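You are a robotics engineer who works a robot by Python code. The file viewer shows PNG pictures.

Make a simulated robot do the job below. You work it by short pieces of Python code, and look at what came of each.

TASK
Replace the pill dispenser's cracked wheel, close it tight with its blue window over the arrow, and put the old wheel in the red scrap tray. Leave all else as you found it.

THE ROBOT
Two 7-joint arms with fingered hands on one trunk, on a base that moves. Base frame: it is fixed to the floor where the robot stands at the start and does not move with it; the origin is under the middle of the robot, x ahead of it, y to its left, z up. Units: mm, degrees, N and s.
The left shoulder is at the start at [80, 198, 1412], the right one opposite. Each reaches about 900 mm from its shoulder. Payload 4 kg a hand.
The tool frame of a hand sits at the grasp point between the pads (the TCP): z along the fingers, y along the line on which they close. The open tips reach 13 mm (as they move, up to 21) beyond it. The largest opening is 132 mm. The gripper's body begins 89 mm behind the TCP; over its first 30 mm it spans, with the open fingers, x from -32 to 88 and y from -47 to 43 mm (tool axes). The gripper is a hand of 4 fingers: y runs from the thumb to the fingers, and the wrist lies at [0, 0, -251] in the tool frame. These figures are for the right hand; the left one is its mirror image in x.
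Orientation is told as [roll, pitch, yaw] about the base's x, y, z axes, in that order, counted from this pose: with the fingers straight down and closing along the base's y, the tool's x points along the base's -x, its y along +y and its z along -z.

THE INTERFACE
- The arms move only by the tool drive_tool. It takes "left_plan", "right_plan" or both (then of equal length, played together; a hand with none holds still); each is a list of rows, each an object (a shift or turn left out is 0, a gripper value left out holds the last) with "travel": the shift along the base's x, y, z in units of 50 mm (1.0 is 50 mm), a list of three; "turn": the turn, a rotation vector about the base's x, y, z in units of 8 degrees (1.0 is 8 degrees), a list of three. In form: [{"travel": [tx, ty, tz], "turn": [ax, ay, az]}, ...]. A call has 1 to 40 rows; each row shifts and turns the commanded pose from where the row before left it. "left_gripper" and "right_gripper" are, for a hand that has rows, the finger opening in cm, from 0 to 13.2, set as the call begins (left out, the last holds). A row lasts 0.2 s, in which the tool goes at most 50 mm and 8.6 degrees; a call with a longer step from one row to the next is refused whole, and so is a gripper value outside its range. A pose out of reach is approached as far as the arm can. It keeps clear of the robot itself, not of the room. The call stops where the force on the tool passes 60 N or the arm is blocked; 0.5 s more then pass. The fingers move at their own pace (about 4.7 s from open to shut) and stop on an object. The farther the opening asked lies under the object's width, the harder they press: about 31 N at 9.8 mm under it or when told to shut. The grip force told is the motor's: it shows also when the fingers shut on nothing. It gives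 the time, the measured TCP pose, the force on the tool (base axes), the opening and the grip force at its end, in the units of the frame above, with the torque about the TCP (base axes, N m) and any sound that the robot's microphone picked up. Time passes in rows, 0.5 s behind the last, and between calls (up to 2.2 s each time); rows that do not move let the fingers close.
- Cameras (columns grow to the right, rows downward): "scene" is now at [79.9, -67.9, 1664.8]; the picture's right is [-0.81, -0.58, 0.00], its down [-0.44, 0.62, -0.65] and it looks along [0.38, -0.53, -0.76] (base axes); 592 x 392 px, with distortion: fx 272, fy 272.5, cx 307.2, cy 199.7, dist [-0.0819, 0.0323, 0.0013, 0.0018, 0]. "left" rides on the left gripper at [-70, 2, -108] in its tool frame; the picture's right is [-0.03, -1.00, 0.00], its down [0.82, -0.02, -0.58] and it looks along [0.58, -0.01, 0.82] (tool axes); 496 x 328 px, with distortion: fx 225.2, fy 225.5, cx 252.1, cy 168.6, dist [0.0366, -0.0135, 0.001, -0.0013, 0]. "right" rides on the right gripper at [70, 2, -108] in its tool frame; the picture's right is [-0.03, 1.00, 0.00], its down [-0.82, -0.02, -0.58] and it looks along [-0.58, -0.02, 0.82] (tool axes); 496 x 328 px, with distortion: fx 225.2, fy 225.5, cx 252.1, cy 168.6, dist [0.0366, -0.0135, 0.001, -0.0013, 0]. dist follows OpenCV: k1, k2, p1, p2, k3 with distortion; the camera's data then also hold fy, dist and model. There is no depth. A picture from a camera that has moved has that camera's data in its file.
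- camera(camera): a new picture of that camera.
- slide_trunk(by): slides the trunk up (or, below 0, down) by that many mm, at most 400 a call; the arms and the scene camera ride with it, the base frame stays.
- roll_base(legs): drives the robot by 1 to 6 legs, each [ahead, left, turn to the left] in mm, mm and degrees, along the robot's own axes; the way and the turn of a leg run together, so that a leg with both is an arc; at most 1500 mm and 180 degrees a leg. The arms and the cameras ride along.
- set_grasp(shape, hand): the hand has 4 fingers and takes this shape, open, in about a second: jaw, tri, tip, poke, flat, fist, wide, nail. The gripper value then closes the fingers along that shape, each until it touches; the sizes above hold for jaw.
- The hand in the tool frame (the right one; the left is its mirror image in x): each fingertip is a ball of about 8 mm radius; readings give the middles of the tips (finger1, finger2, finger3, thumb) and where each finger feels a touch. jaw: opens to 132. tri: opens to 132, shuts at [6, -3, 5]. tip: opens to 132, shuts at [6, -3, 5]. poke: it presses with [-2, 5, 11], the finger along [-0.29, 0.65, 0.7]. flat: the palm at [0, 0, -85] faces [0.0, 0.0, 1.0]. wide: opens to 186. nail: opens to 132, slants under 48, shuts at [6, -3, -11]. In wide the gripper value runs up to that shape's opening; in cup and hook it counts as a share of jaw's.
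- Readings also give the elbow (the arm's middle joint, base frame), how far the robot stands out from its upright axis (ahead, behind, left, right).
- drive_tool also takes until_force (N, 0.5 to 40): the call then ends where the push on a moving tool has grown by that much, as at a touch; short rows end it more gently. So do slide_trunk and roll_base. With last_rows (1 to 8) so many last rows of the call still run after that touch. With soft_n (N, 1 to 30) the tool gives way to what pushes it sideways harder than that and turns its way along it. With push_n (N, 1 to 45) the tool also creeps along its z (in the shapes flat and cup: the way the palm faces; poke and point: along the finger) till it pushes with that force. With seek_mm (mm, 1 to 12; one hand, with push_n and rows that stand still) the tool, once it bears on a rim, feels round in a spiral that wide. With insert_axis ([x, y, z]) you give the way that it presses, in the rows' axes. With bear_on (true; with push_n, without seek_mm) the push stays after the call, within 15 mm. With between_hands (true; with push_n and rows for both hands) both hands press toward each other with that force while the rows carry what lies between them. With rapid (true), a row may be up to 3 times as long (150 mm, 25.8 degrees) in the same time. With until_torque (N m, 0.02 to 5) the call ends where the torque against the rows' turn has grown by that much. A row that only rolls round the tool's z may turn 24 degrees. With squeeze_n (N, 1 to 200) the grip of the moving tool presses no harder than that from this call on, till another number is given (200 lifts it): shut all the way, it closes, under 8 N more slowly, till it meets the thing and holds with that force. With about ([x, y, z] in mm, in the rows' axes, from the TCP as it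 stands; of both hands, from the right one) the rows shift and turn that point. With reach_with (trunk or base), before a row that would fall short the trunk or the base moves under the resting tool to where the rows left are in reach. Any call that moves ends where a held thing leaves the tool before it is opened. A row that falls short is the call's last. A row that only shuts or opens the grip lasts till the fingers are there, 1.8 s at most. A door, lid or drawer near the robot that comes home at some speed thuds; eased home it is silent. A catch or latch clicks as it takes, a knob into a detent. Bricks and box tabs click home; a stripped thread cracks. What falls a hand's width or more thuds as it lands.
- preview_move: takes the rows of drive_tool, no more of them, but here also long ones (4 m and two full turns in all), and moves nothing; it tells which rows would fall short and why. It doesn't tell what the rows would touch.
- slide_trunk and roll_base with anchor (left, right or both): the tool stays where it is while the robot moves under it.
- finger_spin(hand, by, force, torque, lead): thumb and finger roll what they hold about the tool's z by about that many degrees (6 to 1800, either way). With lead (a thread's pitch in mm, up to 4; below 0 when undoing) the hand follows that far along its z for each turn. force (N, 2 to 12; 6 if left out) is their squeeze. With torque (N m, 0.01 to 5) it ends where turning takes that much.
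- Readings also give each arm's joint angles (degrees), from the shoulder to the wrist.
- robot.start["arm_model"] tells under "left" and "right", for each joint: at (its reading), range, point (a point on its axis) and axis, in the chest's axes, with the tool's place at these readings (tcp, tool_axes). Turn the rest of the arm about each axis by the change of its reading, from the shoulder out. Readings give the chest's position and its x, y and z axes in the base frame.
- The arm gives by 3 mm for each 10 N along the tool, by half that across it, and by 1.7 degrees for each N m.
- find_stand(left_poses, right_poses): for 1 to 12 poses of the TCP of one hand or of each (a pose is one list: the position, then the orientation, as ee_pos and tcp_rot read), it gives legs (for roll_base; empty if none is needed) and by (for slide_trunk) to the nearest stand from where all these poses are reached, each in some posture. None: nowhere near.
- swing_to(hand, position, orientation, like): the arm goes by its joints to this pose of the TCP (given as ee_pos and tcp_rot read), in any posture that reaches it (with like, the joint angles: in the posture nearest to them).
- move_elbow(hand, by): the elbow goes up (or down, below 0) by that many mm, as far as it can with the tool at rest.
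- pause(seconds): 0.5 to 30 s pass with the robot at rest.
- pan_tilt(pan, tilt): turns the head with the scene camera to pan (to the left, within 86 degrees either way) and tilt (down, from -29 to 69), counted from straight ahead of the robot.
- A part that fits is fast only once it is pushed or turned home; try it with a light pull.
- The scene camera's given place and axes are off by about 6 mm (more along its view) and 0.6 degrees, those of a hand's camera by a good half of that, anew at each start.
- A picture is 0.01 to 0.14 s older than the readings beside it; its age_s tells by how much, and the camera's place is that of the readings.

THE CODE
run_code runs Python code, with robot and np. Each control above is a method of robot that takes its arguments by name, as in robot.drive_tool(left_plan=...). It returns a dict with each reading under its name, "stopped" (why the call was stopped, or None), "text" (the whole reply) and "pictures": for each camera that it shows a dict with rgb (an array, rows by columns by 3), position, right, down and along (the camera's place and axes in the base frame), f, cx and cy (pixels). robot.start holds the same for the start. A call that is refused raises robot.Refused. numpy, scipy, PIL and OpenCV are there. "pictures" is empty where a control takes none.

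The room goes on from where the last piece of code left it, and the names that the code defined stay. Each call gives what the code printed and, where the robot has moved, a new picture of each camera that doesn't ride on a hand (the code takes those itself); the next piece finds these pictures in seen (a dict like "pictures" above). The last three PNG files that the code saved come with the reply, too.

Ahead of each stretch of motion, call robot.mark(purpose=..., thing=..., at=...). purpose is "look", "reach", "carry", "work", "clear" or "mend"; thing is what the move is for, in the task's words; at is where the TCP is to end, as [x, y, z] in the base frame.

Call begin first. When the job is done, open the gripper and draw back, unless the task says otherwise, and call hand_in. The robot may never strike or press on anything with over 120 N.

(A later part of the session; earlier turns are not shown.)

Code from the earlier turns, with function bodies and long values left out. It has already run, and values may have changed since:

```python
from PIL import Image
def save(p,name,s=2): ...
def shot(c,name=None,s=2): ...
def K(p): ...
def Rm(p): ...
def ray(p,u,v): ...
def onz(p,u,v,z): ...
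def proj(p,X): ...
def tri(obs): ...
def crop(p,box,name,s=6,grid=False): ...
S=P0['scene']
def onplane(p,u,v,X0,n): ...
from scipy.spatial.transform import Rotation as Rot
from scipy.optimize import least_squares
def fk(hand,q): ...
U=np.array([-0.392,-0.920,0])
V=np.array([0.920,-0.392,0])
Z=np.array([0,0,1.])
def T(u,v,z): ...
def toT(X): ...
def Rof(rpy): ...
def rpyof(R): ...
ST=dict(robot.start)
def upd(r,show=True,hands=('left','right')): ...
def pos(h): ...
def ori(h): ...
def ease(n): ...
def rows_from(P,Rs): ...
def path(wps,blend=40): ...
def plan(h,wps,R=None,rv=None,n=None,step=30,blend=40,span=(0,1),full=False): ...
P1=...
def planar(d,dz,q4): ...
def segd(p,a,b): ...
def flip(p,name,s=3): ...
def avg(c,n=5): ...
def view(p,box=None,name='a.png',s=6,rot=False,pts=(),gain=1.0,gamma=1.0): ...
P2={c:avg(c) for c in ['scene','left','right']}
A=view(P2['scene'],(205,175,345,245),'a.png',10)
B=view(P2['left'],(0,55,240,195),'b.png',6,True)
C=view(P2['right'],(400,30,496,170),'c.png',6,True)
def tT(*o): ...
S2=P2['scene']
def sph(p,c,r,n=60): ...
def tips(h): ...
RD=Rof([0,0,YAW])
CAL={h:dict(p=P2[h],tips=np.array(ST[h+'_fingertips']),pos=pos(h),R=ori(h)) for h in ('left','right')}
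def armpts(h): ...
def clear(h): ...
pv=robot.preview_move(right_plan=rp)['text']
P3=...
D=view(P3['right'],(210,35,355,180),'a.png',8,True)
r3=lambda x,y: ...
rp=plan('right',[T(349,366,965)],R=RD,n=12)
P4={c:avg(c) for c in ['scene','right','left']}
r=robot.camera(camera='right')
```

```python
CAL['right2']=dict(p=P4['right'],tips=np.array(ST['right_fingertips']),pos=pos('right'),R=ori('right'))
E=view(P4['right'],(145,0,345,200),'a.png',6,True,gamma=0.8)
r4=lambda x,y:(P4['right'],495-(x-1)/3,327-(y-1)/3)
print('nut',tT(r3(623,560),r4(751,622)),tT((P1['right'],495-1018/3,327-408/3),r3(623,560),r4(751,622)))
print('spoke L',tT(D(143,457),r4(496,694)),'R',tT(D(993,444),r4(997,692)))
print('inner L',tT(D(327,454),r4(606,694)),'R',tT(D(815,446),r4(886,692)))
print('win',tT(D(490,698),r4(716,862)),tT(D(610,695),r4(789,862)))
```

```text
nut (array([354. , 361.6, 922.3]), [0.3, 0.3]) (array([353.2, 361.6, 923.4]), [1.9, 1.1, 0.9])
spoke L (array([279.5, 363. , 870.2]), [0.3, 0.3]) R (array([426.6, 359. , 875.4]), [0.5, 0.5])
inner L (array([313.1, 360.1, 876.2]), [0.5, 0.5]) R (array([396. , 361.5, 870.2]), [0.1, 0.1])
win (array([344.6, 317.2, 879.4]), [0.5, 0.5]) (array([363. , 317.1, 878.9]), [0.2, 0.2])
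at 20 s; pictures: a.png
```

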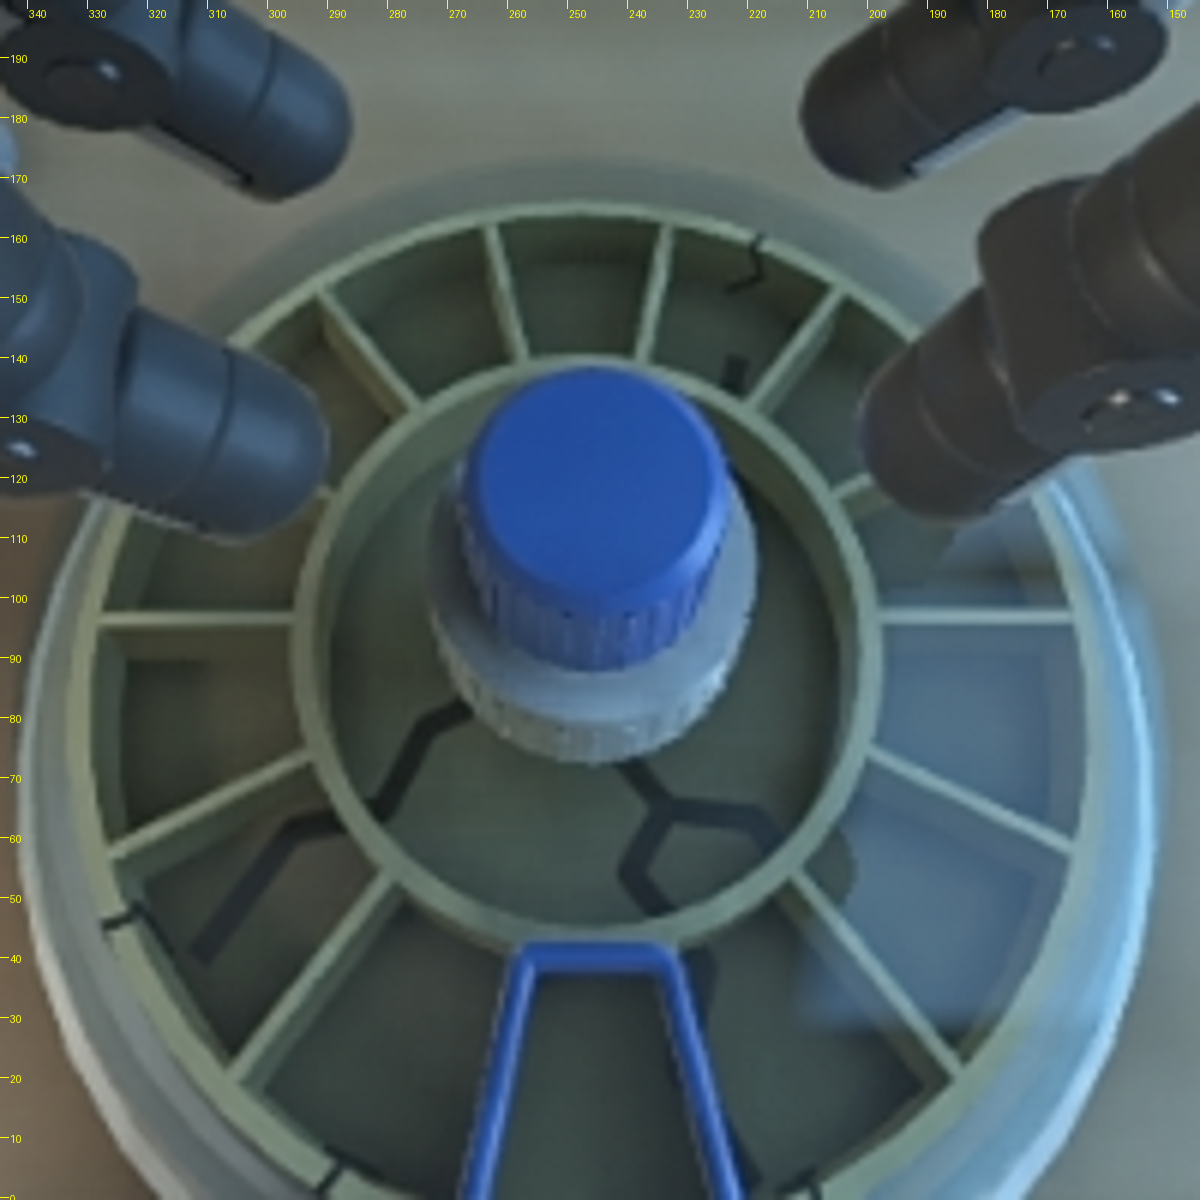

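```python
OBS=[]
def add(cam,inv,w,ring,d):
    for k,(x,y) in d.items(): OBS.append((cam,*inv(x,y),w,ring,k))
add('right',E,0,1,{0:(1082,615),2:(841,287),3:(669,219),4:(490,217),5:(319,285),7:(92,620),8:(105,856),9:(233,1080),12:(961,1078),13:(1081,853)})
add('right',E,0,0,{0:(871,615),1:(830,497),2:(748,414),3:(642,367),4:(521,366),5:(417,411),6:(335,497),7:(304,619),8:(315,750),9:(389,871),12:(795,869),13:(863,747)})
add('right',D,0,1,{0:(992,444),1:(938,287),2:(828,173),3:(676,110),4:(511,110),5:(351,174),6:(220,293),7:(141,457),8:(153,638),9:(255,797),12:(843,787),13:(964,627)})
add('right',D,0,0,{0:(815,446),1:(793,352),2:(731,279),3:(642,241),5:(431,281),6:(358,358),7:(326,454),8:(333,558),9:(391,645),12:(720,640),13:(792,550)})
add('right',C,0,1,{0:(176,384),1:(207,277),2:(182,205),3:(108,161),13:(84,499)})
add('right',C,0,0,{0:(60,383),1:(80,324),2:(72,272),3:(32,247)})
add('left',B,0,1,{7:(1112,354),6:(1083,252),5:(1125,178),4:(1208,135),3:(1324,138),8:(1207,471),9:(1357,580)})
add('left',B,0,0,{7:(1235,357),6:(1218,293),5:(1236,247),4:(1285,223),3:(1355,225),8:(1294,426),9:(1377,484)})
add('left',B,1,1,{0:(524,565),1:(643,539),13:(394,531),12:(287,461),11:(212,358),10:(198,260),9:(237,178),8:(311,122),7:(408,102),6:(516,120)})
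add('left',B,1,0,{0:(497,445),1:(566,436),2:(604,397),3:(613,342),4:(597,281),5:(554,229),6:(494,197),7:(427,185),8:(365,194),9:(323,229),10:(307,281),11:(320,341),12:(358,395),13:(421,431)})
add('scene',A,1,1,{0:(345,526),1:(441,507),13:(253,507),12:(186,454),11:(152,377),9:(218,222),7:(384,155),5:(540,215),3:(574,370),2:(520,449)})
add('scene',A,0,1,{0:(1238,358),2:(1157,212),3:(1071,173),4:(975,173),5:(884,212),7:(800,357),9:(880,515),12:(1162,515)})
add('right',r3,1,1,{0:(123,754),13:(57,739),12:(17,698),11:(21,638),10:(58,579),9:(118,531),1:(203,733),2:(280,685)})
add('right',r3,1,0,{0:(148,688),13:(111,681),12:(93,658),11:(95,625),1:(198,678),2:(242,651)})
FT={1:[(352,125),(345,92),(327,70),(340,163),(312,190),(275,201),(245,192)],2:[(801,118),(808,84),(830,58),(812,153),(843,180),(880,190),(905,183)],0:[(329,445),(320,408),(298,381),(320,487),(285,525),(238,541),(200,535)],3:[(860,430),(868,392),(893,360),(872,472),(905,508),(950,521),(985,513)]}
c=CAL['right2']; TOBS=[('right',*E(x,y),c['pos']+c['R']@c['tips'][i]) for i,l in FT.items() for x,y in l]
def inv2(p): return lambda x,y:(p,(1360-x)/4+89.5,(520-y)/4+89.5)
c=CAL['right']; TOBS+=[('right',*inv2(P2['right'])(x,y),c['pos']+c['R']@c['tips'][i]) for i,l in {1:[(308,165),(295,198),(255,215),(220,208)],0:[(243,378),(225,425),(170,447),(125,435)],2:[(1136,155),(1152,185),(1190,197),(1215,188)],3:[(1216,355),(1240,400),(1295,421),(1330,410)]}.items() for x,y in l]
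c=CAL['left']; TOBS+=[('left',*inv2(P2['left'])(x,y),c['pos']+c['R']@c['tips'][i]) for i,l in {2:[(319,152),(300,190),(255,207),(225,201)],3:[(251,355),(235,395),(185,416),(140,407)],1:[(1121,172),(1140,208),(1180,221),(1210,213)],0:[(1181,375),(1200,420),(1255,445),(1290,437)]}.items() for x,y in l]
def cor(p,d):
    q=dict(p); R=Rm(p); q['position']=np.array(p['position'])+R.T@d[:3]; R2=Rot.from_rotvec(np.radians(d[3:6])).as_matrix()@R
    q['right'],q['down'],q['along']=R2; return q
CI=dict(right=0,left=6,scene=12)
def BA():
    views=list({id(o[1]):0 for o in OBS+TOBS}); 
    def cam(x,c,p): i=views.index(id(p)); return cor(p,x[CI[c]:CI[c]+6]+x[29+6*i:35+6*i])
    def res(x,split=False):
        r=[];cc={}
        for c,p,u,v,w,ring,k in OBS:
            q=cc.setdefault(id(p),None) or cam(x,c,p); cc[id(p)]=q
            W=x[18+4*w:22+4*w]; a=np.radians(W[3]+k*360/14); rr=x[26+ring]
            r+=list((proj(q,T(W[0]+rr*np.cos(a),W[1]+rr*np.sin(a),W[2]))[0]-[u,v])/0.4)
        r2=[]
        for c,p,u,v,X in TOBS:
            q=cc.get(id(p)) or cam(x,c,p); o,d=ray(q,u,v); r2.append((np.linalg.norm(np.cross(X-o,d))-x[28])/1.2)
        pr=np.r_[x[:18]/np.array([2.5,2.5,3.5,.3,.3,.3]*2+[4,4,8,.5,.5,.5]),x[29:]/np.tile([.4,.4,.4,.1,.1,.1],len(views))]
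        return (r,r2,pr) if split else np.r_[r,r2,pr]
    x0=np.zeros(29+6*len(views)); x0[18:29]=[352,361,872,0,123,386,845,-90,41,73,7.5]
    s=least_squares(res,x0,loss='soft_l1',f_scale=2); sd=np.sqrt(np.diag(np.linalg.inv(s.jac.T@s.jac)))
    a,b,c=res(s.x,True); print('rms',np.std(a)*.4,np.abs(a).max()*.4,np.std(b)*1.2)
    with np.printoptions(precision=2):
        for nm,i,j in [('right',0,6),('left',6,12),('scene',12,18),('old',18,22),('new',22,26),('r',26,29)]: print(nm,s.x[i:j],'+-',sd[i:j])
        print(s.x[29:].reshape(-1,6))
    return s.x
XB=BA()
```

```text
rms 0.40325278492597505 1.4284607931232927 0.5319590242659006
right [ 2.96 -1.35  1.95  0.06  0.32  0.04] +- [0.48 0.63 0.84 0.17 0.13 0.11]
left [ 1.43  0.71 -3.77  0.12 -0.    0.03] +- [0.76 0.8  0.95 0.17 0.15 0.13]
scene [ 1.19 -0.41 -1.59 -0.21 -0.42 -0.03] +- [3.52 3.48 2.79 0.23 0.24 0.19]
old [352.29 363.15 866.28  -0.88] +- [0.44 0.62 1.08 0.13]
new [124.74 387.25 841.57 -88.91] +- [0.47 0.78 1.22 0.16]
r [43.39 73.75  7.83] +- [0.14 0.2  0.25]
[[ 0.08  0.18  0.07 -0.04 -0.03 -0.01]
 [-0.06 -0.02 -0.12  0.03  0.04  0.05]
 [ 0.04 -0.2   0.07  0.01  0.03 -0.04]
 [ 0.04  0.02 -0.04  0.01 -0.    0.  ]
 [ 0.01 -0.   -0.   -0.01 -0.02 -0.  ]]
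at 20 s; pictures: none, as the robot has not moved
```

```python
def cc(p,c): return cor(p,XB[CI[c]:CI[c]+6])
def circ(u,v,z,r,n=60):
    t=np.linspace(0,2*np.pi,n,endpoint=False); return np.array([T(u+r*np.cos(a),v+r*np.sin(a),z) for a in t])
CU,CV=XB[18],XB[19]; NU,NV=XB[22],XB[23]
def fitc(obs,cu=None,cv=None,z0=880,r0=15,r=None,z=None):
    def un(x): return (x[0] if cu is None else cu, x[1] if cv is None else cv, x[2] if z is None else z, x[3] if r is None else r)
    def f(x):
        a,b,zz,rr=un(x); return [np.hypot(*(toT(onz(cc(p,c),u,v,zz))[:2]-[a,b]))-rr for c,(p,u,v) in obs]
    c0,(p,u,v)=obs[0]; m=np.mean([toT(onz(cc(p,c),u,v,z or z0)) for c,(p,u,v) in obs],0)
    s=least_squares(f,[m[0],m[1],z0,r0]); return np.array(un(s.x)).round(2),round(float(np.std(s.fun)),2)
o=lambda c,inv,l:[(c,inv(*xy)) for xy in l]
print('nut top',fitc(o('right',E,[(478,485),(710,490),(595,595),(597,371)])+o('right',D,[(438,312),(625,310),(532,391),(540,229)])))
print('nut wide',fitc(o('right',E,[(465,485),(729,490),(595,618)]),CU,CV,915))
print('nut bottom',fitc(o('right',E,[(595,673),(510,636),(680,640)])+o('right',D,[(545,471),(470,440),(625,435)]),CU,CV,900))
print('knob top',fitc(o('right',E,[(429,560),(759,570),(595,720)])+o('right',D,[(698,405),(421,400)]),CU,CV,900))
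print('knob bottom',fitc(o('right',E,[(595,764),(480,715),(710,715)])+o('right',D,[(560,560),(470,525),(660,520)]),CU,CV,880))
print('base top',fitc(o('right',D,[(81,620),(1073,560),(560,1050),(150,850),(950,870)])+o('right',C,[(318,290),(200,500),(0,685)])+o('left',B,[(975,350),(1100,540),(1300,678)]),CU,CV,845))
print('base bottom',fitc(o('right',C,[(365,310),(250,545),(0,735)])+o('left',B,[(945,420),(1050,580),(1250,715)]),CU,CV,820))
print('wheel bottom',fitc(o('right',C,[(258,300),(170,470),(0,612)])+o('left',B,[(1030,290),(1110,470),(1300,615)]),CU,CV,850))
print('new hub top',fitc(o('left',B,[(420,262),(543,285),(475,223),(490,324)])+o('right',r3,[(124,595),(170,555),(150,615)])))
print('new hub hole',fitc(o('left',B,[(458,268),(505,277),(478,253),(485,292)]),NU,NV,860))
print('new hub bottom',fitc(o('left',B,[(398,325),(455,384),(410,360)])+o('right',r4,[(90,721),(152,665)]),NU,NV,830))
```

```text
nut top (array([351.8, 362.6, 919. ,  14. ]), 0.15)
nut wide (array([352.3, 363.1, 915.1,  16.1]), 0.03)
nut bottom (array([352.3, 363.1, 895.9,  16.6]), 0.23)
knob top (array([352.3, 363.1, 891.6,  22.3]), 0.84)
knob bottom (array([352.3, 363.1, 873.3,  22.6]), 0.38)
base top (array([352.3, 363.1, 846.3,  90.3]), 2.1)
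base bottom (array([352.3, 363.1, 824.7,  91.5]), 1.5)
wheel bottom (array([352.3, 363.1, 851.3,  77.1]), 2.34)
new hub top (array([124.2, 387.2, 862.1,  16.2]), 0.13)
new hub hole (array([124.7, 387.2, 861.8,   6.2]), 0.23)
new hub bottom (array([124.7, 387.2, 824. ,  13.9]), 1.25)
at 20 s; pictures: none, as the robot has not moved
```

```python
a=armpts('right'); print(a)
sh=a[1]; d=np.hypot(CU-sh[0],CV-sh[1]); dc=d*(182-sh[1])/(CV-sh[1]); print(d,dc)
for ztcp in (965,913,889,880):
    o_=[]
    for q4 in (2,10,20,30,40,50):
        x,pts,c=planar(d,sh[2]-ztcp-251,q4)
        e=np.array([dc,1088-sh[2]]); o_.append((q4,int(x[1]),int(pts[3][1]+sh[2]),int(min(segd(e,pts[i],pts[i+1]) for i in range(1,5)))))
    print(ztcp,o_)
view(P3['scene'],(280,90,460,340),'a.png',4)
print('card TR',toT(tri([(cc(S2,'scene'),368.5,235.5),(cc(S,'scene'),329,154)])[0]),toT(tri([(cc(S2,'scene'),189,235),(cc(S,'scene'),206.5,203)])[0]))
```

```text
[[ 537.8  -85.1 1530.6]
 [ 538.   -85.1 1430.6]
 [ 527.5  -59.7 1265. ]
 [ 466.9   82.6 1190.3]
 [ 426.6  177.2 1174.5]
 [ 346.6  364.2 1216. ]
 [ 346.9  364.4 1146. ]
 [ 347.7  365.1  964.6]]
485.2472833916821 289.16412958325014
965 [(2, 78, 1278, 144), (10, 74, 1263, 135), (20, 68, 1243, 122), (30, 61, 1224, 110), (40, 53, 1206, 97), (50, 43, 1189, 85)]
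913 [(2, 69, 1260, 113), (10, 65, 1244, 104), (20, 59, 1225, 92), (30, 52, 1207, 80), (40, 43, 1189, 69), (50, 33, 1173, 58)]
889 [(2, 63, 1251, 99), (10, 60, 1236, 90), (20, 54, 1217, 78), (30, 47, 1199, 66), (40, 38, 1182, 55), (50, 27, 1166, 45)]
880 [(2, 61, 1248, 94), (10, 58, 1233, 85), (20, 52, 1214, 73), (30, 44, 1196, 61), (40, 36, 1179, 51), (50, 25, 1164, 41)]
card TR [ 494.4  181.8 1080.9] [  77.1  179.9 1090. ]
at 20 s; pictures: a.png
```

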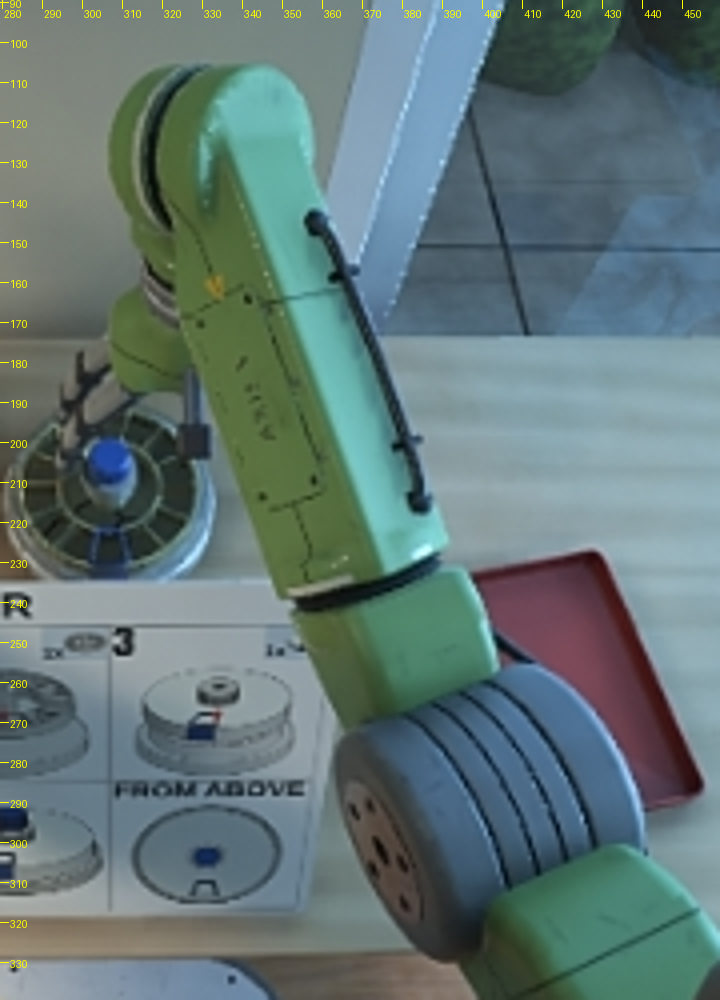

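```python
r=upd(robot.move_elbow(hand='right',by=65),hands=['right']); print(clear('right'))
if ST['right_joint angles'][3]<35:
    r=upd(robot.drive_tool(right_plan=plan('right',[T(352.1,363,913.5)],R=RD,n=6),right_gripper=3.0),hands=['right']); print(clear('right'),r['right_fingertips'])
P5={c:avg(c,3) for c in ['scene','right']}
q=cc(P5['right'],'right')
view(q,(130,0,370,240),'right.png',4,True,[(sph(q,c,8),'red') for c in tips('right')]+[(circ(CU,CV,919,14),'yellow')])
```

```text
t 21.5 stopped: None
right pos [648.5, -623.3, 965.3] T [349.5 366.9 965.3] rot [-0.2, -0.1, -22.8] F [-0.1, 0.0, -0.2] M [0.01, 0.0, 0.01] w 46.4 g 0.1 q [-23.2, 4.3, 70.6, 14.4, 145.2, 108.2, 78.1] elbT [ 472.   85. 1258.]
131
t 23.1 stopped: None
right pos [644.2, -623.3, 913.4] T [351.2 362.9 913.4] rot [-0.1, -0.1, -22.8] F [0.3, 0.3, -0.3] M [0.01, -0.01, 0.0] w 29.2 g 0.0 q [-23.2, 5.2, 61.8, 17.5, 148.3, 101.6, 81.3] elbT [ 468.   85. 1228.]
   right joints allow a turn about the tool's z of : [90.0, -250.0]
96 [[18.7, 21.9, 5.0], [-17.5, 21.2, 5.9], [-18.0, -23.3, 4.5], [18.6, -24.0, 4.6]]
at 23 s; pictures: scene, right.png
```

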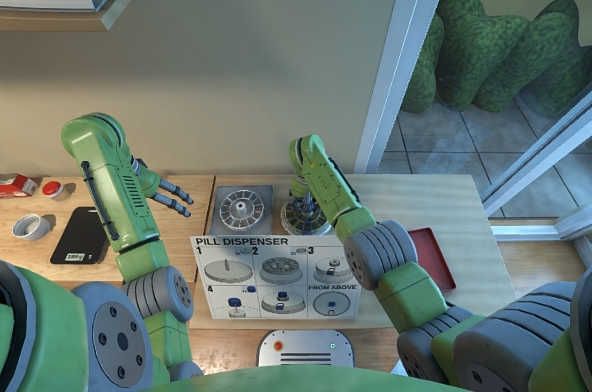

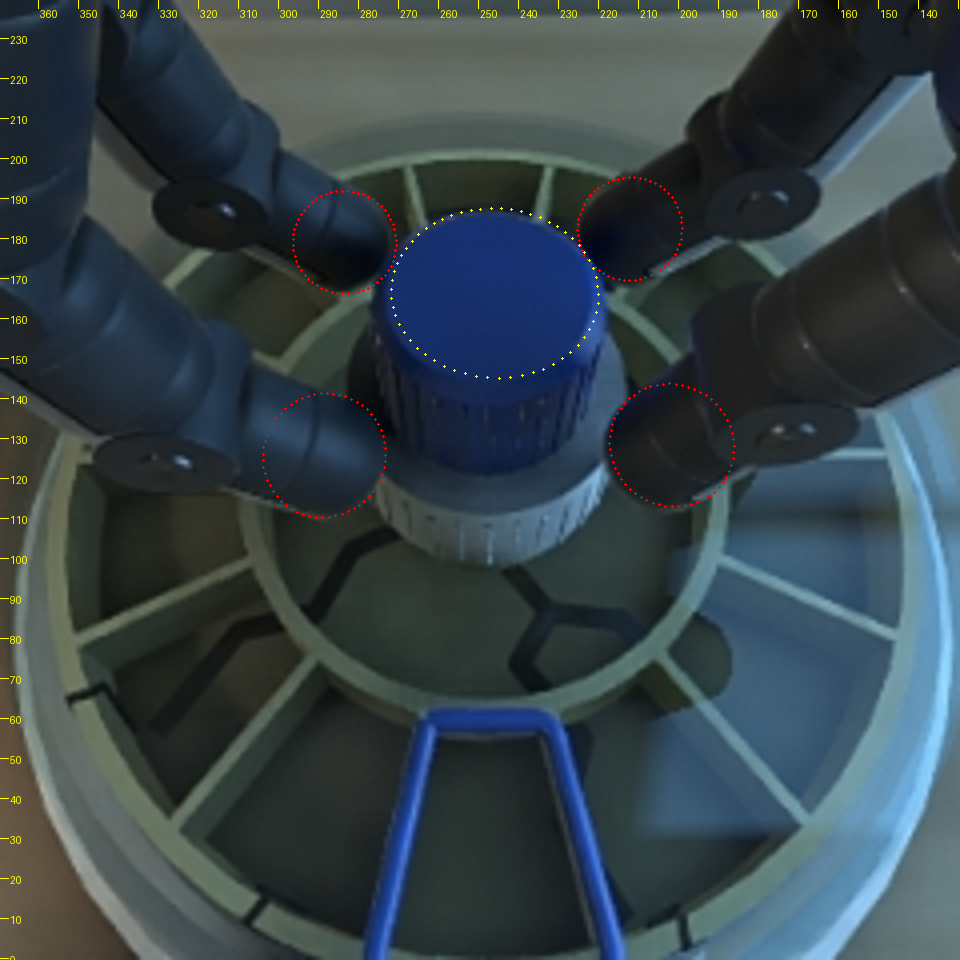

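```python
still=lambda n:[dict(travel=[0,0,0]) for _ in range(n)]
robot.mark(purpose='work',thing='blue nut of the pill dispenser (unscrew)',at=pos('right').round().tolist())
r=upd(robot.drive_tool(right_plan=still(3),right_gripper=0,squeeze_n=20),hands=['right']); print(r['text'])
P6={c:avg(c,3) for c in ['right']}
q=cc(P6['right'],'right')
view(q,(130,0,370,240),'right.png',4,True,[(sph(q,c,8),'red') for c in tips('right')]+[(circ(CU,CV,919,14),'yellow'),(circ(CU,CV,866.3,73.75),'yellow')])
```

```text
t 25.1 stopped: None
right pos [644.3, -623.0, 912.3] T [350.9 362.9 912.3] rot [0.0, 0.0, -23.2] F [0.3, 2.4, 0.8] M [0.1, -0.06, 0.02] w 7.3 g 20.2 q [-23.1, 5.2, 61.5, 17.6, 148.5, 101.5, 81.7] elbT [ 468.   85. 1228.]
   left_mean force : [0.08, 0.17, -0.07]
   right_mean force : [0.54, 0.54, -0.07]
   right_touch : [[14.3, 7.1, 4.4], [-14.1, 5.3, 4.5], [-14.3, -7.4, 4.9], [14.9, -6.6, 2.3]]
   right joints allow a turn about the tool's z of : [90.0, -250.0]
clock: 25.1
left_ee_pos: [701.7, -237.5, 1076.6]
left_tcp_rot: [0.0, 0.1, 156.7]
left_force: [-0.6, 0.6, 1.1]
left_mean force: [0.08, 0.17, -0.07]
left_wrist_torque: [-0.01, -0.03, 0.0]
left_width: 132.0
left_gripper_force: 0.1
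left_shape: jaw
left_fingertips: [[-17.8, 73.6, 5.7], [18.2, 74.5, 5.4], [17.5, -75.0, 5.1], [-18.0, -74.4, 5.3]]
left_joint angles: [26.7, -20.9, 79.1, 60.3, 104.8, 165.0, -12.0]
left_elbow: [413.1, -253.5, 1213.5]
right_ee_pos: [644.3, -623.0, 912.3]
right_tcp_rot: [0.0, 0.0, -23.2]
right_force: [0.3, 2.4, 0.8]
right_mean force: [0.54, 0.54, -0.07]
right_wrist_torque: [0.1, -0.06, 0.02]
right_width: 7.3
right_gripper_force: 20.2
right_shape: tip
right_fingertips: [[17.9, 9.9, 4.3], [-17.9, 6.7, 3.5], [-18.3, -8.2, 3.1], [20.1, -7.3, 2.4]]
right_touch: [[14.3, 7.1, 4.4], [-14.1, 5.3, 4.5], [-14.3, -7.4, 4.9], [14.9, -6.6, 2.3]]
right_joint angles: [-23.1, 5.2, 61.5, 17.6, 148.5, 101.5, 81.7]
right_elbow: [342.8, -622.4, 1228.3]
right joints allow a turn about the tool's z of: [90.0, -250.0]
trunk travel left (down, up): [-840.0, 0.0]
robot x, y, heading: [164.0, -412.3, -23.2]
stands out: [574.0, 275.0, 456.0, 285.0]
chest position: [164.6, -408.4, 1429.6]
chest axes: [[0.9187, -0.3948, -0.0026], [0.3948, 0.9188, -0.0013], [0.0029, 0.0002, 1.0]]
head pan, tilt: [-0.1, 59.9]
at 25 s; pictures: scene, right.png
```

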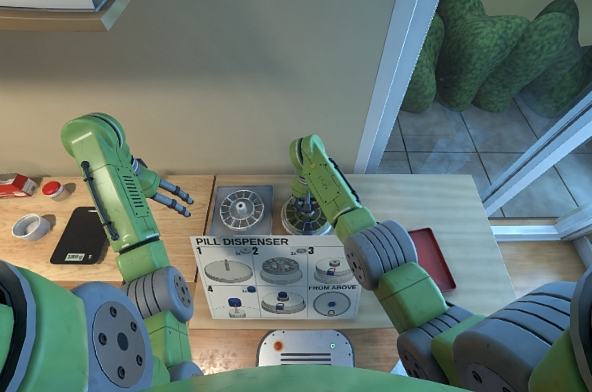

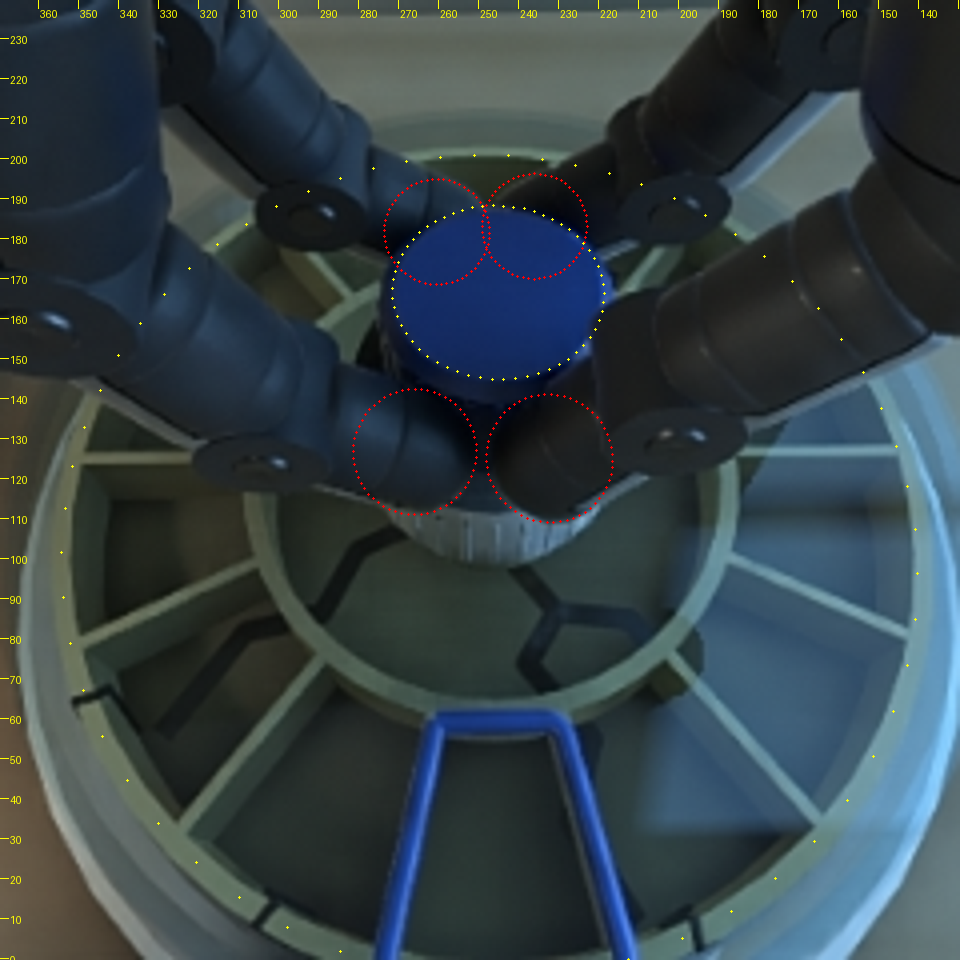

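```python
r=upd(robot.drive_tool(right_plan=[dict(turn=[0,0,5/8]) for _ in range(6)],until_torque=0.8),hands=['right']); print(r['right_fingertips'])
P7={c:avg(c,3) for c in ['scene','right','left']}
def spokes(u,v,z,ph): return np.array([T(u+rr*np.cos(a),v+rr*np.sin(a),z) for a in np.radians(ph+np.arange(14)*360/14) for rr in np.linspace(43.4,73.75,5)])
def rview(p,extra=(),box=(110,0,390,240),name='right.png',h='right',s=4):
    q=cc(p,h); return view(q,box,name,s,True,[(sph(q,c,8,30),'red') for c in tips(h)]+list(extra),gamma=0.8)
rview(P7['right'],[(circ(CU,CV,919,14),'yellow'),(spokes(CU,CV,866.3,-0.9),'yellow')])
view(cc(P7['left'],'left'),(0,55,240,195),'left.png',5,True,[(spokes(CU,CV,866.3,-0.9),'yellow'),(spokes(NU,NV,841.6,-88.9),'red')])
```

```text
t 26.9 stopped: None
right pos [643.5, -622.8, 910.8] T [351.  362.1 910.8] rot [0.3, 0.0, 6.8] F [-2.7, 2.1, 0.7] M [0.1, -0.04, -0.02] w 7.2 g 20.5 q [-23.0, 5.3, 62.4, 16.6, 148.9, 101.5, 51.3] elbT [ 470.   81. 1228.]
   right_touch : [[14.2, 6.4, 5.3], [-14.1, 3.9, 4.3], [-14.2, -6.3, 5.6], [16.6, -6.7, 0.5]]
   right joints allow a turn about the tool's z of : [130.0, -220.0]
[[17.9, 9.9, 4.3], [-18.0, 5.4, 2.9], [-18.3, -8.2, 3.1], [20.6, -7.2, 2.7]]
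at 27 s; pictures: scene, right.png, left.png
```

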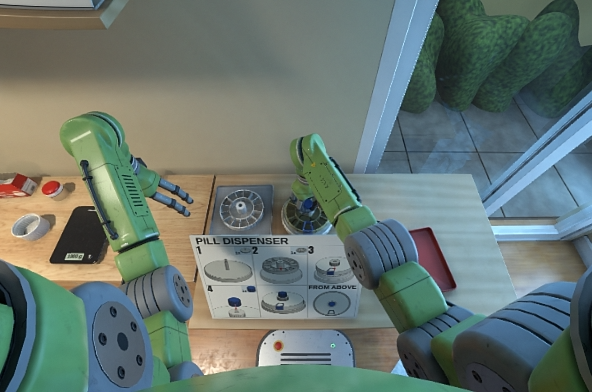

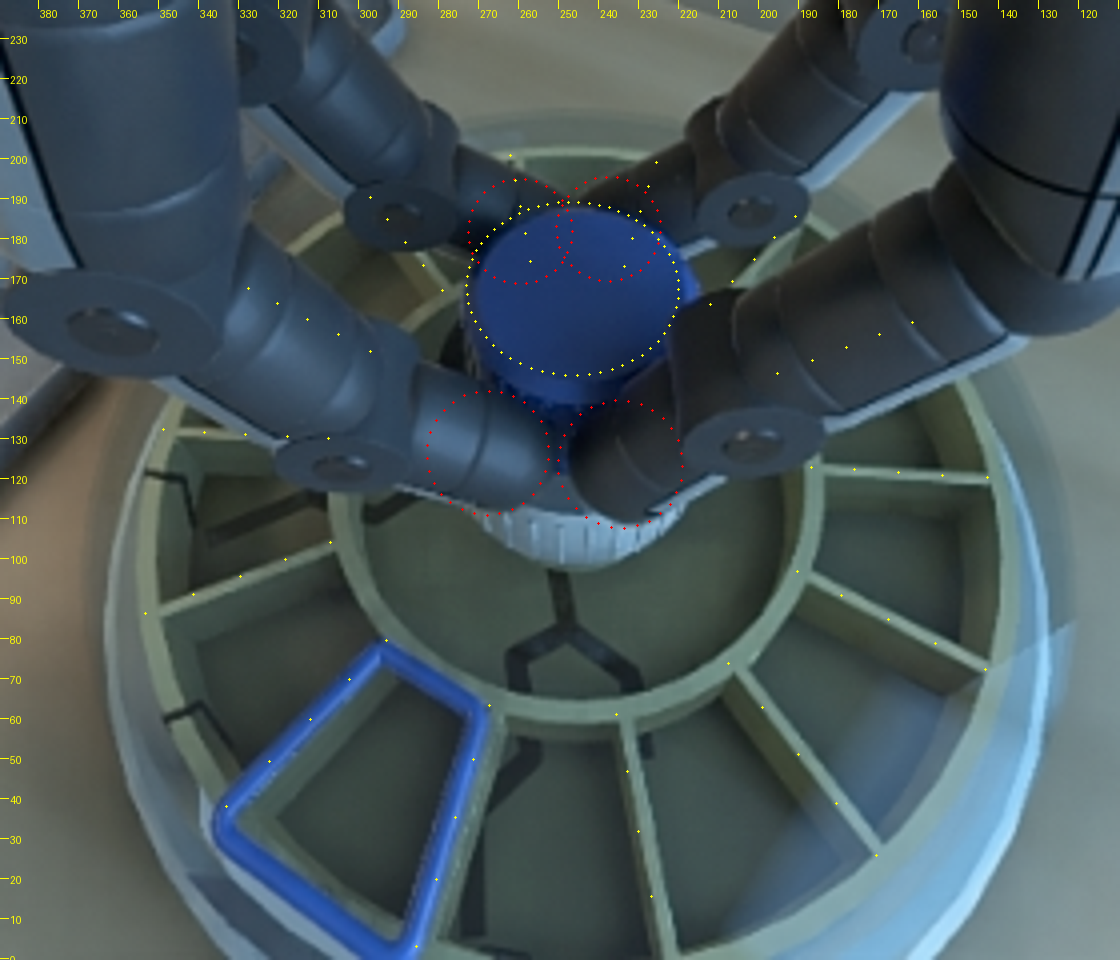

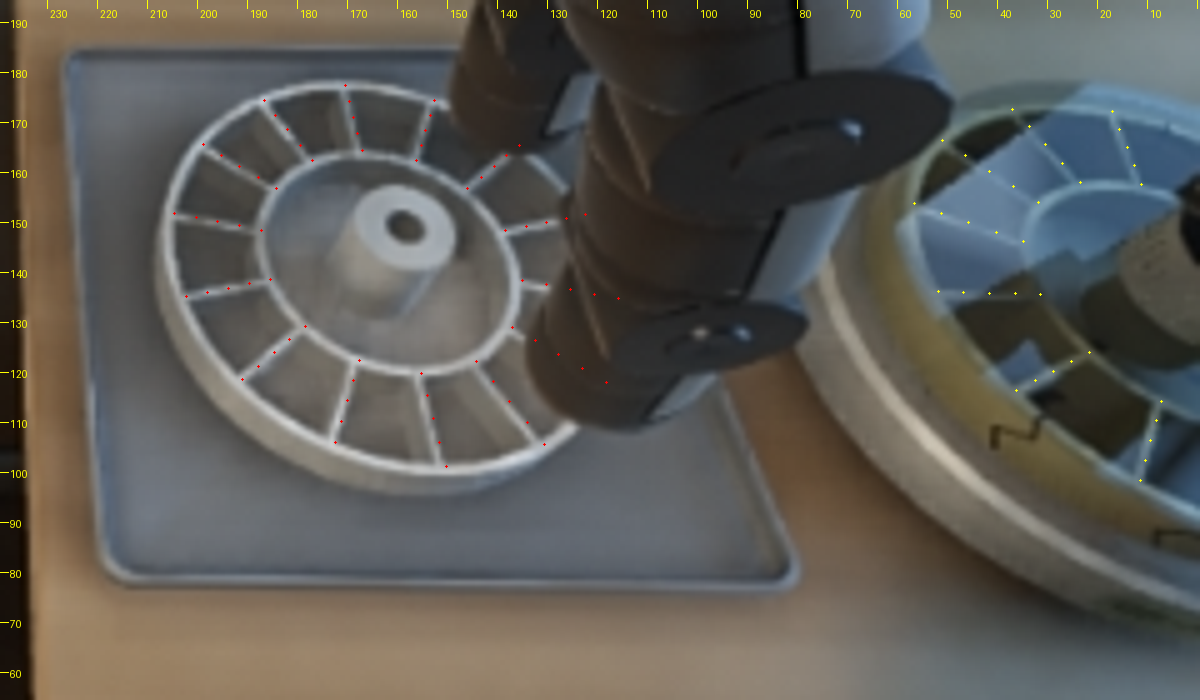

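```python
def strip(ps,box,name='a.png',s=7,gamma=0.55,gain=1.0):
    ims=[]
    for p in ps:
        a=np.clip(255*gain*(p['rgb']/255.)**gamma,0,255).astype(np.uint8); im=Image.fromarray(a).crop(box).rotate(180); ims.append(np.array(im.resize((im.width*s,im.height*s),Image.BICUBIC)))
    Image.fromarray(np.hstack(ims)).save(name)
P7['right']=avg('right',8)
strip([P5['right'],P6['right'],P7['right']],(208,95,284,195))
print(r['text'])
```

```text
clock: 26.9
left_ee_pos: [701.4, -237.6, 1076.6]
left_tcp_rot: [0.0, 0.1, 156.7]
left_force: [0.0, 0.6, -0.1]
left_wrist_torque: [0.02, -0.01, 0.02]
left_width: 132.0
left_gripper_force: 0.0
left_shape: jaw
left_fingertips: [[-17.8, 73.6, 5.7], [18.2, 74.5, 5.4], [17.5, -75.0, 5.1], [-18.0, -74.4, 5.3]]
left_joint angles: [26.7, -21.0, 79.9, 59.5, 104.7, 165.0, -12.0]
left_elbow: [413.1, -253.5, 1213.5]
right_ee_pos: [643.5, -622.8, 910.8]
right_tcp_rot: [0.3, 0.0, 6.8]
right_force: [-2.7, 2.1, 0.7]
right_wrist_torque: [0.1, -0.04, -0.02]
right_width: 7.2
right_gripper_force: 20.5
right_shape: tip
right_fingertips: [[17.9, 9.9, 4.3], [-18.0, 5.4, 2.9], [-18.3, -8.2, 3.1], [20.6, -7.2, 2.7]]
right_touch: [[14.2, 6.4, 5.3], [-14.1, 3.9, 4.3], [-14.2, -6.3, 5.6], [16.6, -6.7, 0.5]]
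right_joint angles: [-23.0, 5.3, 62.4, 16.6, 148.9, 101.5, 51.3]
right_elbow: [338.6, -621.9, 1228.4]
right joints allow a turn about the tool's z of: [130.0, -220.0]
trunk travel left (down, up): [-840.0, 0.0]
robot x, y, heading: [163.9, -412.3, -23.2]
stands out: [578.0, 275.0, 456.0, 285.0]
chest position: [163.2, -409.1, 1428.1]
chest axes: [[0.9187, -0.395, -0.002], [0.395, 0.9187, -0.001], [0.0022, 0.0002, 1.0]]
head pan, tilt: [-0.1, 59.9]
at 27 s; pictures: a.png
```

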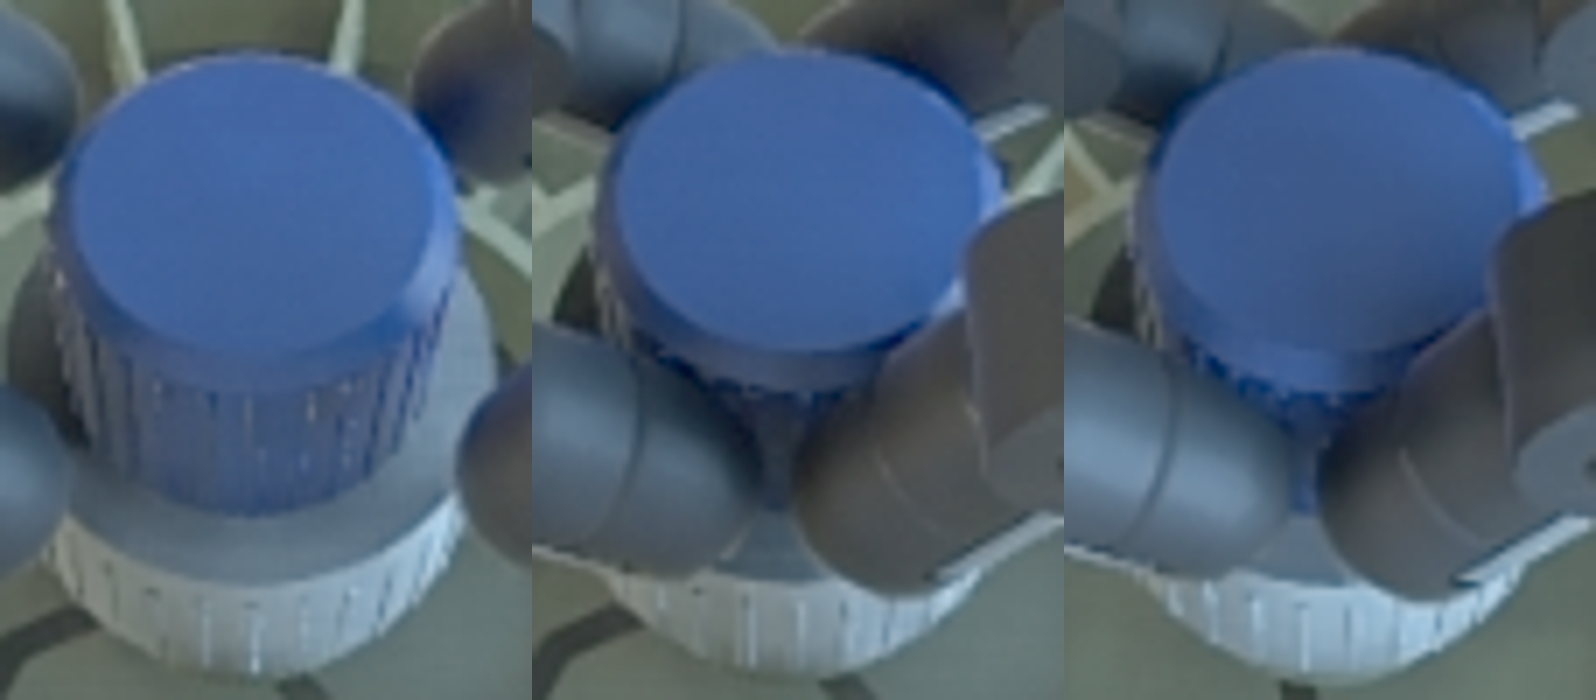

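```python
def spin(deg,dz=0,step=16,dxy=(0,0)):
    n=max(2,int(np.ceil(abs(deg)/step))); e=np.diff(ease(n)); d=dxy[0]*U+dxy[1]*V+dz*Z
    return [dict(turn=[0,0,float(deg*x/8)],travel=(d*x/50).tolist()) for x in e]
try:
    r=robot.drive_tool(right_plan=spin(210,1.6)+still(3))
except robot.Refused as ex:
    print('refused',ex); r=None
if r:
    upd(r,hands=['right']); print(r['right_fingertips'])
    P8={c:avg(c,3) for c in ['scene','right','left']}
    rview(P8['right'],[(circ(CU,CV,919,14),'yellow'),(spokes(CU,CV,866.3,-0.9),'yellow')])
    strip([P6['right'],P7['right'],P8['right']],(208,95,284,195))
```

```text
t 30.7 stopped: None
right pos [643.2, -625.8, 911.9] T [353.9 363.  911.9] rot [0.0, -0.3, -143.6] F [0.0, 0.0, -3.4] M [-0.06, -0.01, 0.01] w 7.4 g 20.2 q [-23.1, 7.3, 70.1, 1.3, 151.5, 94.4, -155.0] elbT [ 465.   94. 1259.]
   left_mean force : [0.08, 0.16, 0.11]
   right_mean force : [-0.29, 0.57, -2.87]
   right_touch : [[13.7, 7.3, 5.6], [-13.9, 3.4, 3.5], [-15.0, -5.0, 5.7], [15.9, -6.7, -0.5]]
   right joints allow a turn about the tool's z of : [340.0, -10.0]
[[18.2, 8.7, 4.6], [-18.0, 5.4, 2.9], [-18.3, -8.2, 3.1], [20.8, -6.5, 2.4]]
at 31 s; pictures: scene, right.png, a.png
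```

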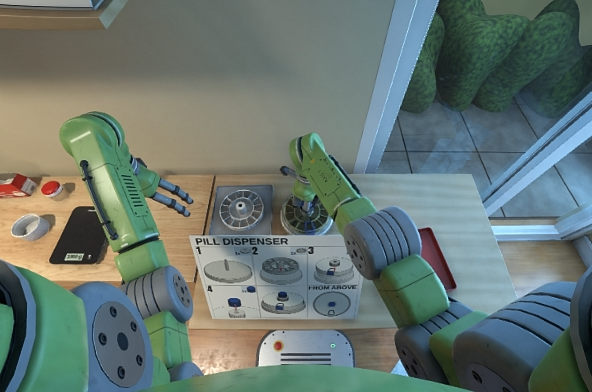

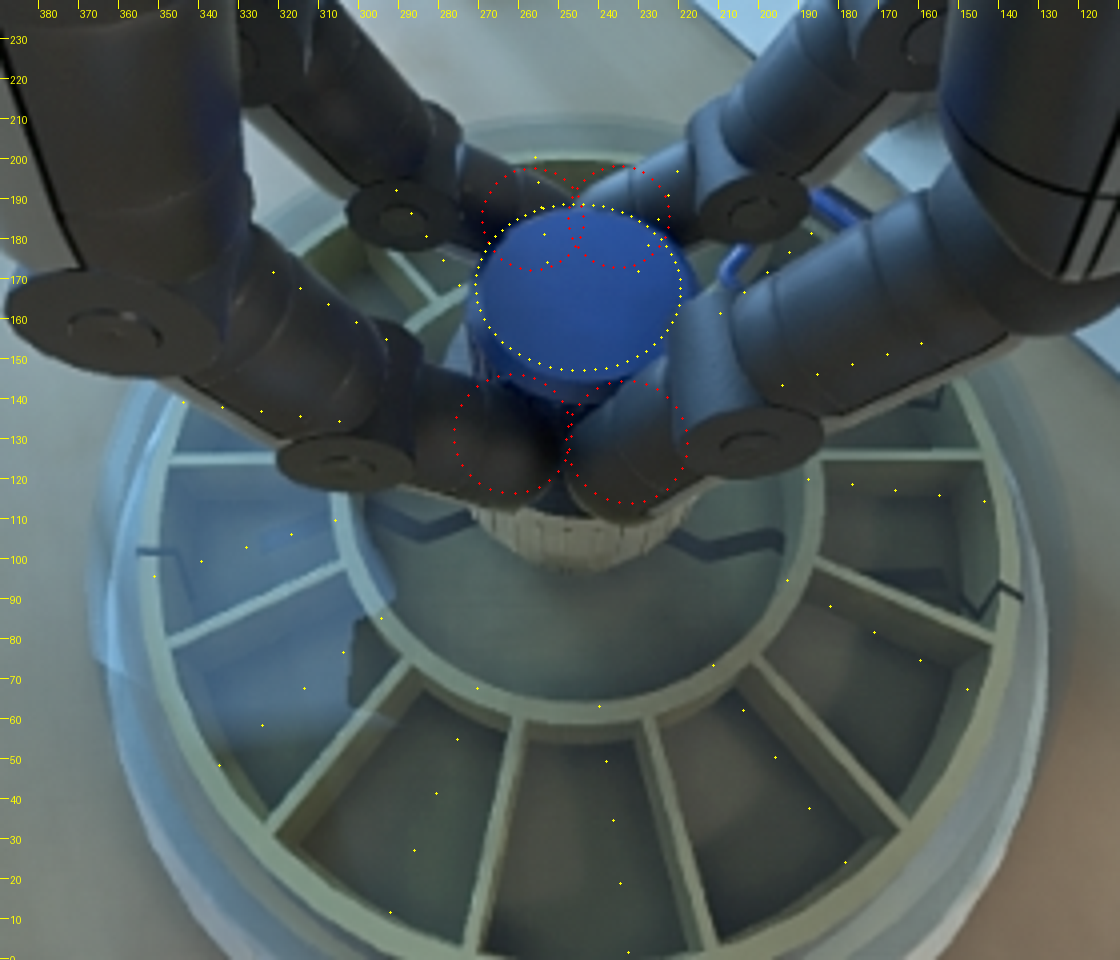

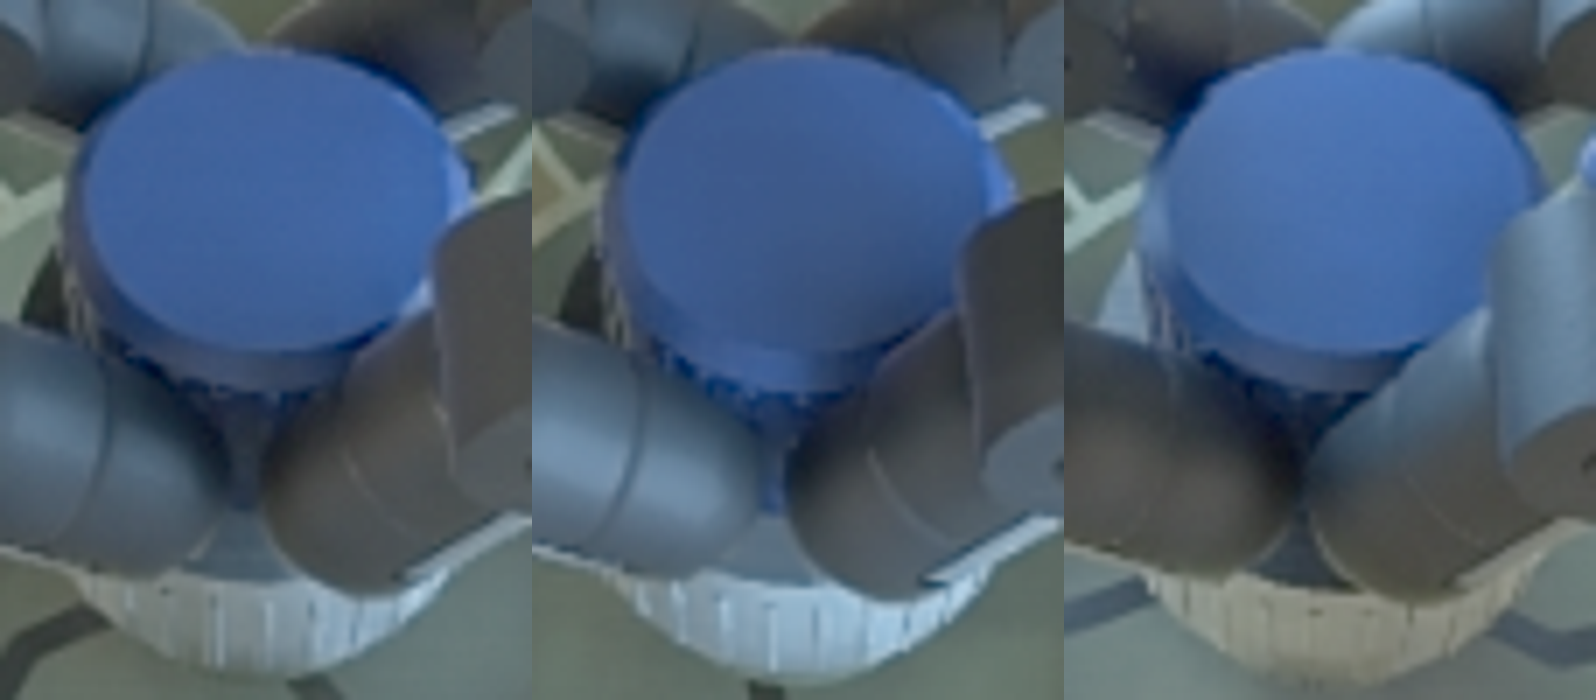

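```python
CAMR={h:Rm(CAL[h]['p'])@CAL[h]['R'] for h in ('left','right')}; CAMP={'left':np.array([-70,2.3,-108.2]),'right':np.array([69.8,2.4,-108.4])}
def tcp_from(p,h):
    R=Rm(p).T@CAMR[h]; return toT(np.array(p['position'])-R@CAMP[h]),rpyof(R)
for P in (P3,P4,P5,P6,P7,P8): print(tcp_from(P['right'],'right'))
view(cc(P8['left'],'left'),(0,55,240,195),'left.png',5,True,[(spokes(CU,CV,866.3,-0.9),'yellow'),(spokes(NU,NV,841.6,-88.9),'red')])
def strip2(ps,box,name='a.png',s=7,gamma=0.8):
    Image.fromarray(np.hstack([np.array(Image.fromarray(np.clip(255*(p['rgb']/255.)**gamma,0,255).astype(np.uint8)).crop(box).resize(((box[2]-box[0])*s,(box[3]-box[1])*s),Image.BICUBIC)) for p in ps])).save(name)
strip2([P5['scene'],P7['scene'],P8['scene']],(275,180,340,240),s=8)
```

```text
(array([ 395.9,  300.4, 1055.3]), array([  0.2,   0. , -23.3]))
(array([349.6, 367.3, 964.6]), array([ -0.2,  -0.2, -22.8]))
(array([351.7, 362.8, 913. ]), array([ -0.1,  -0.1, -22.9]))
(array([351.4, 364.3, 910.7]), array([ -0.1,  -0.1, -23.3]))
(array([351.7, 363.7, 910.3]), array([0.4, 0. , 6.9]))
(array([351.5, 365. , 913.5]), array([   0.1,   -0.4, -143.5]))
at 31 s; pictures: left.png, a.png
```

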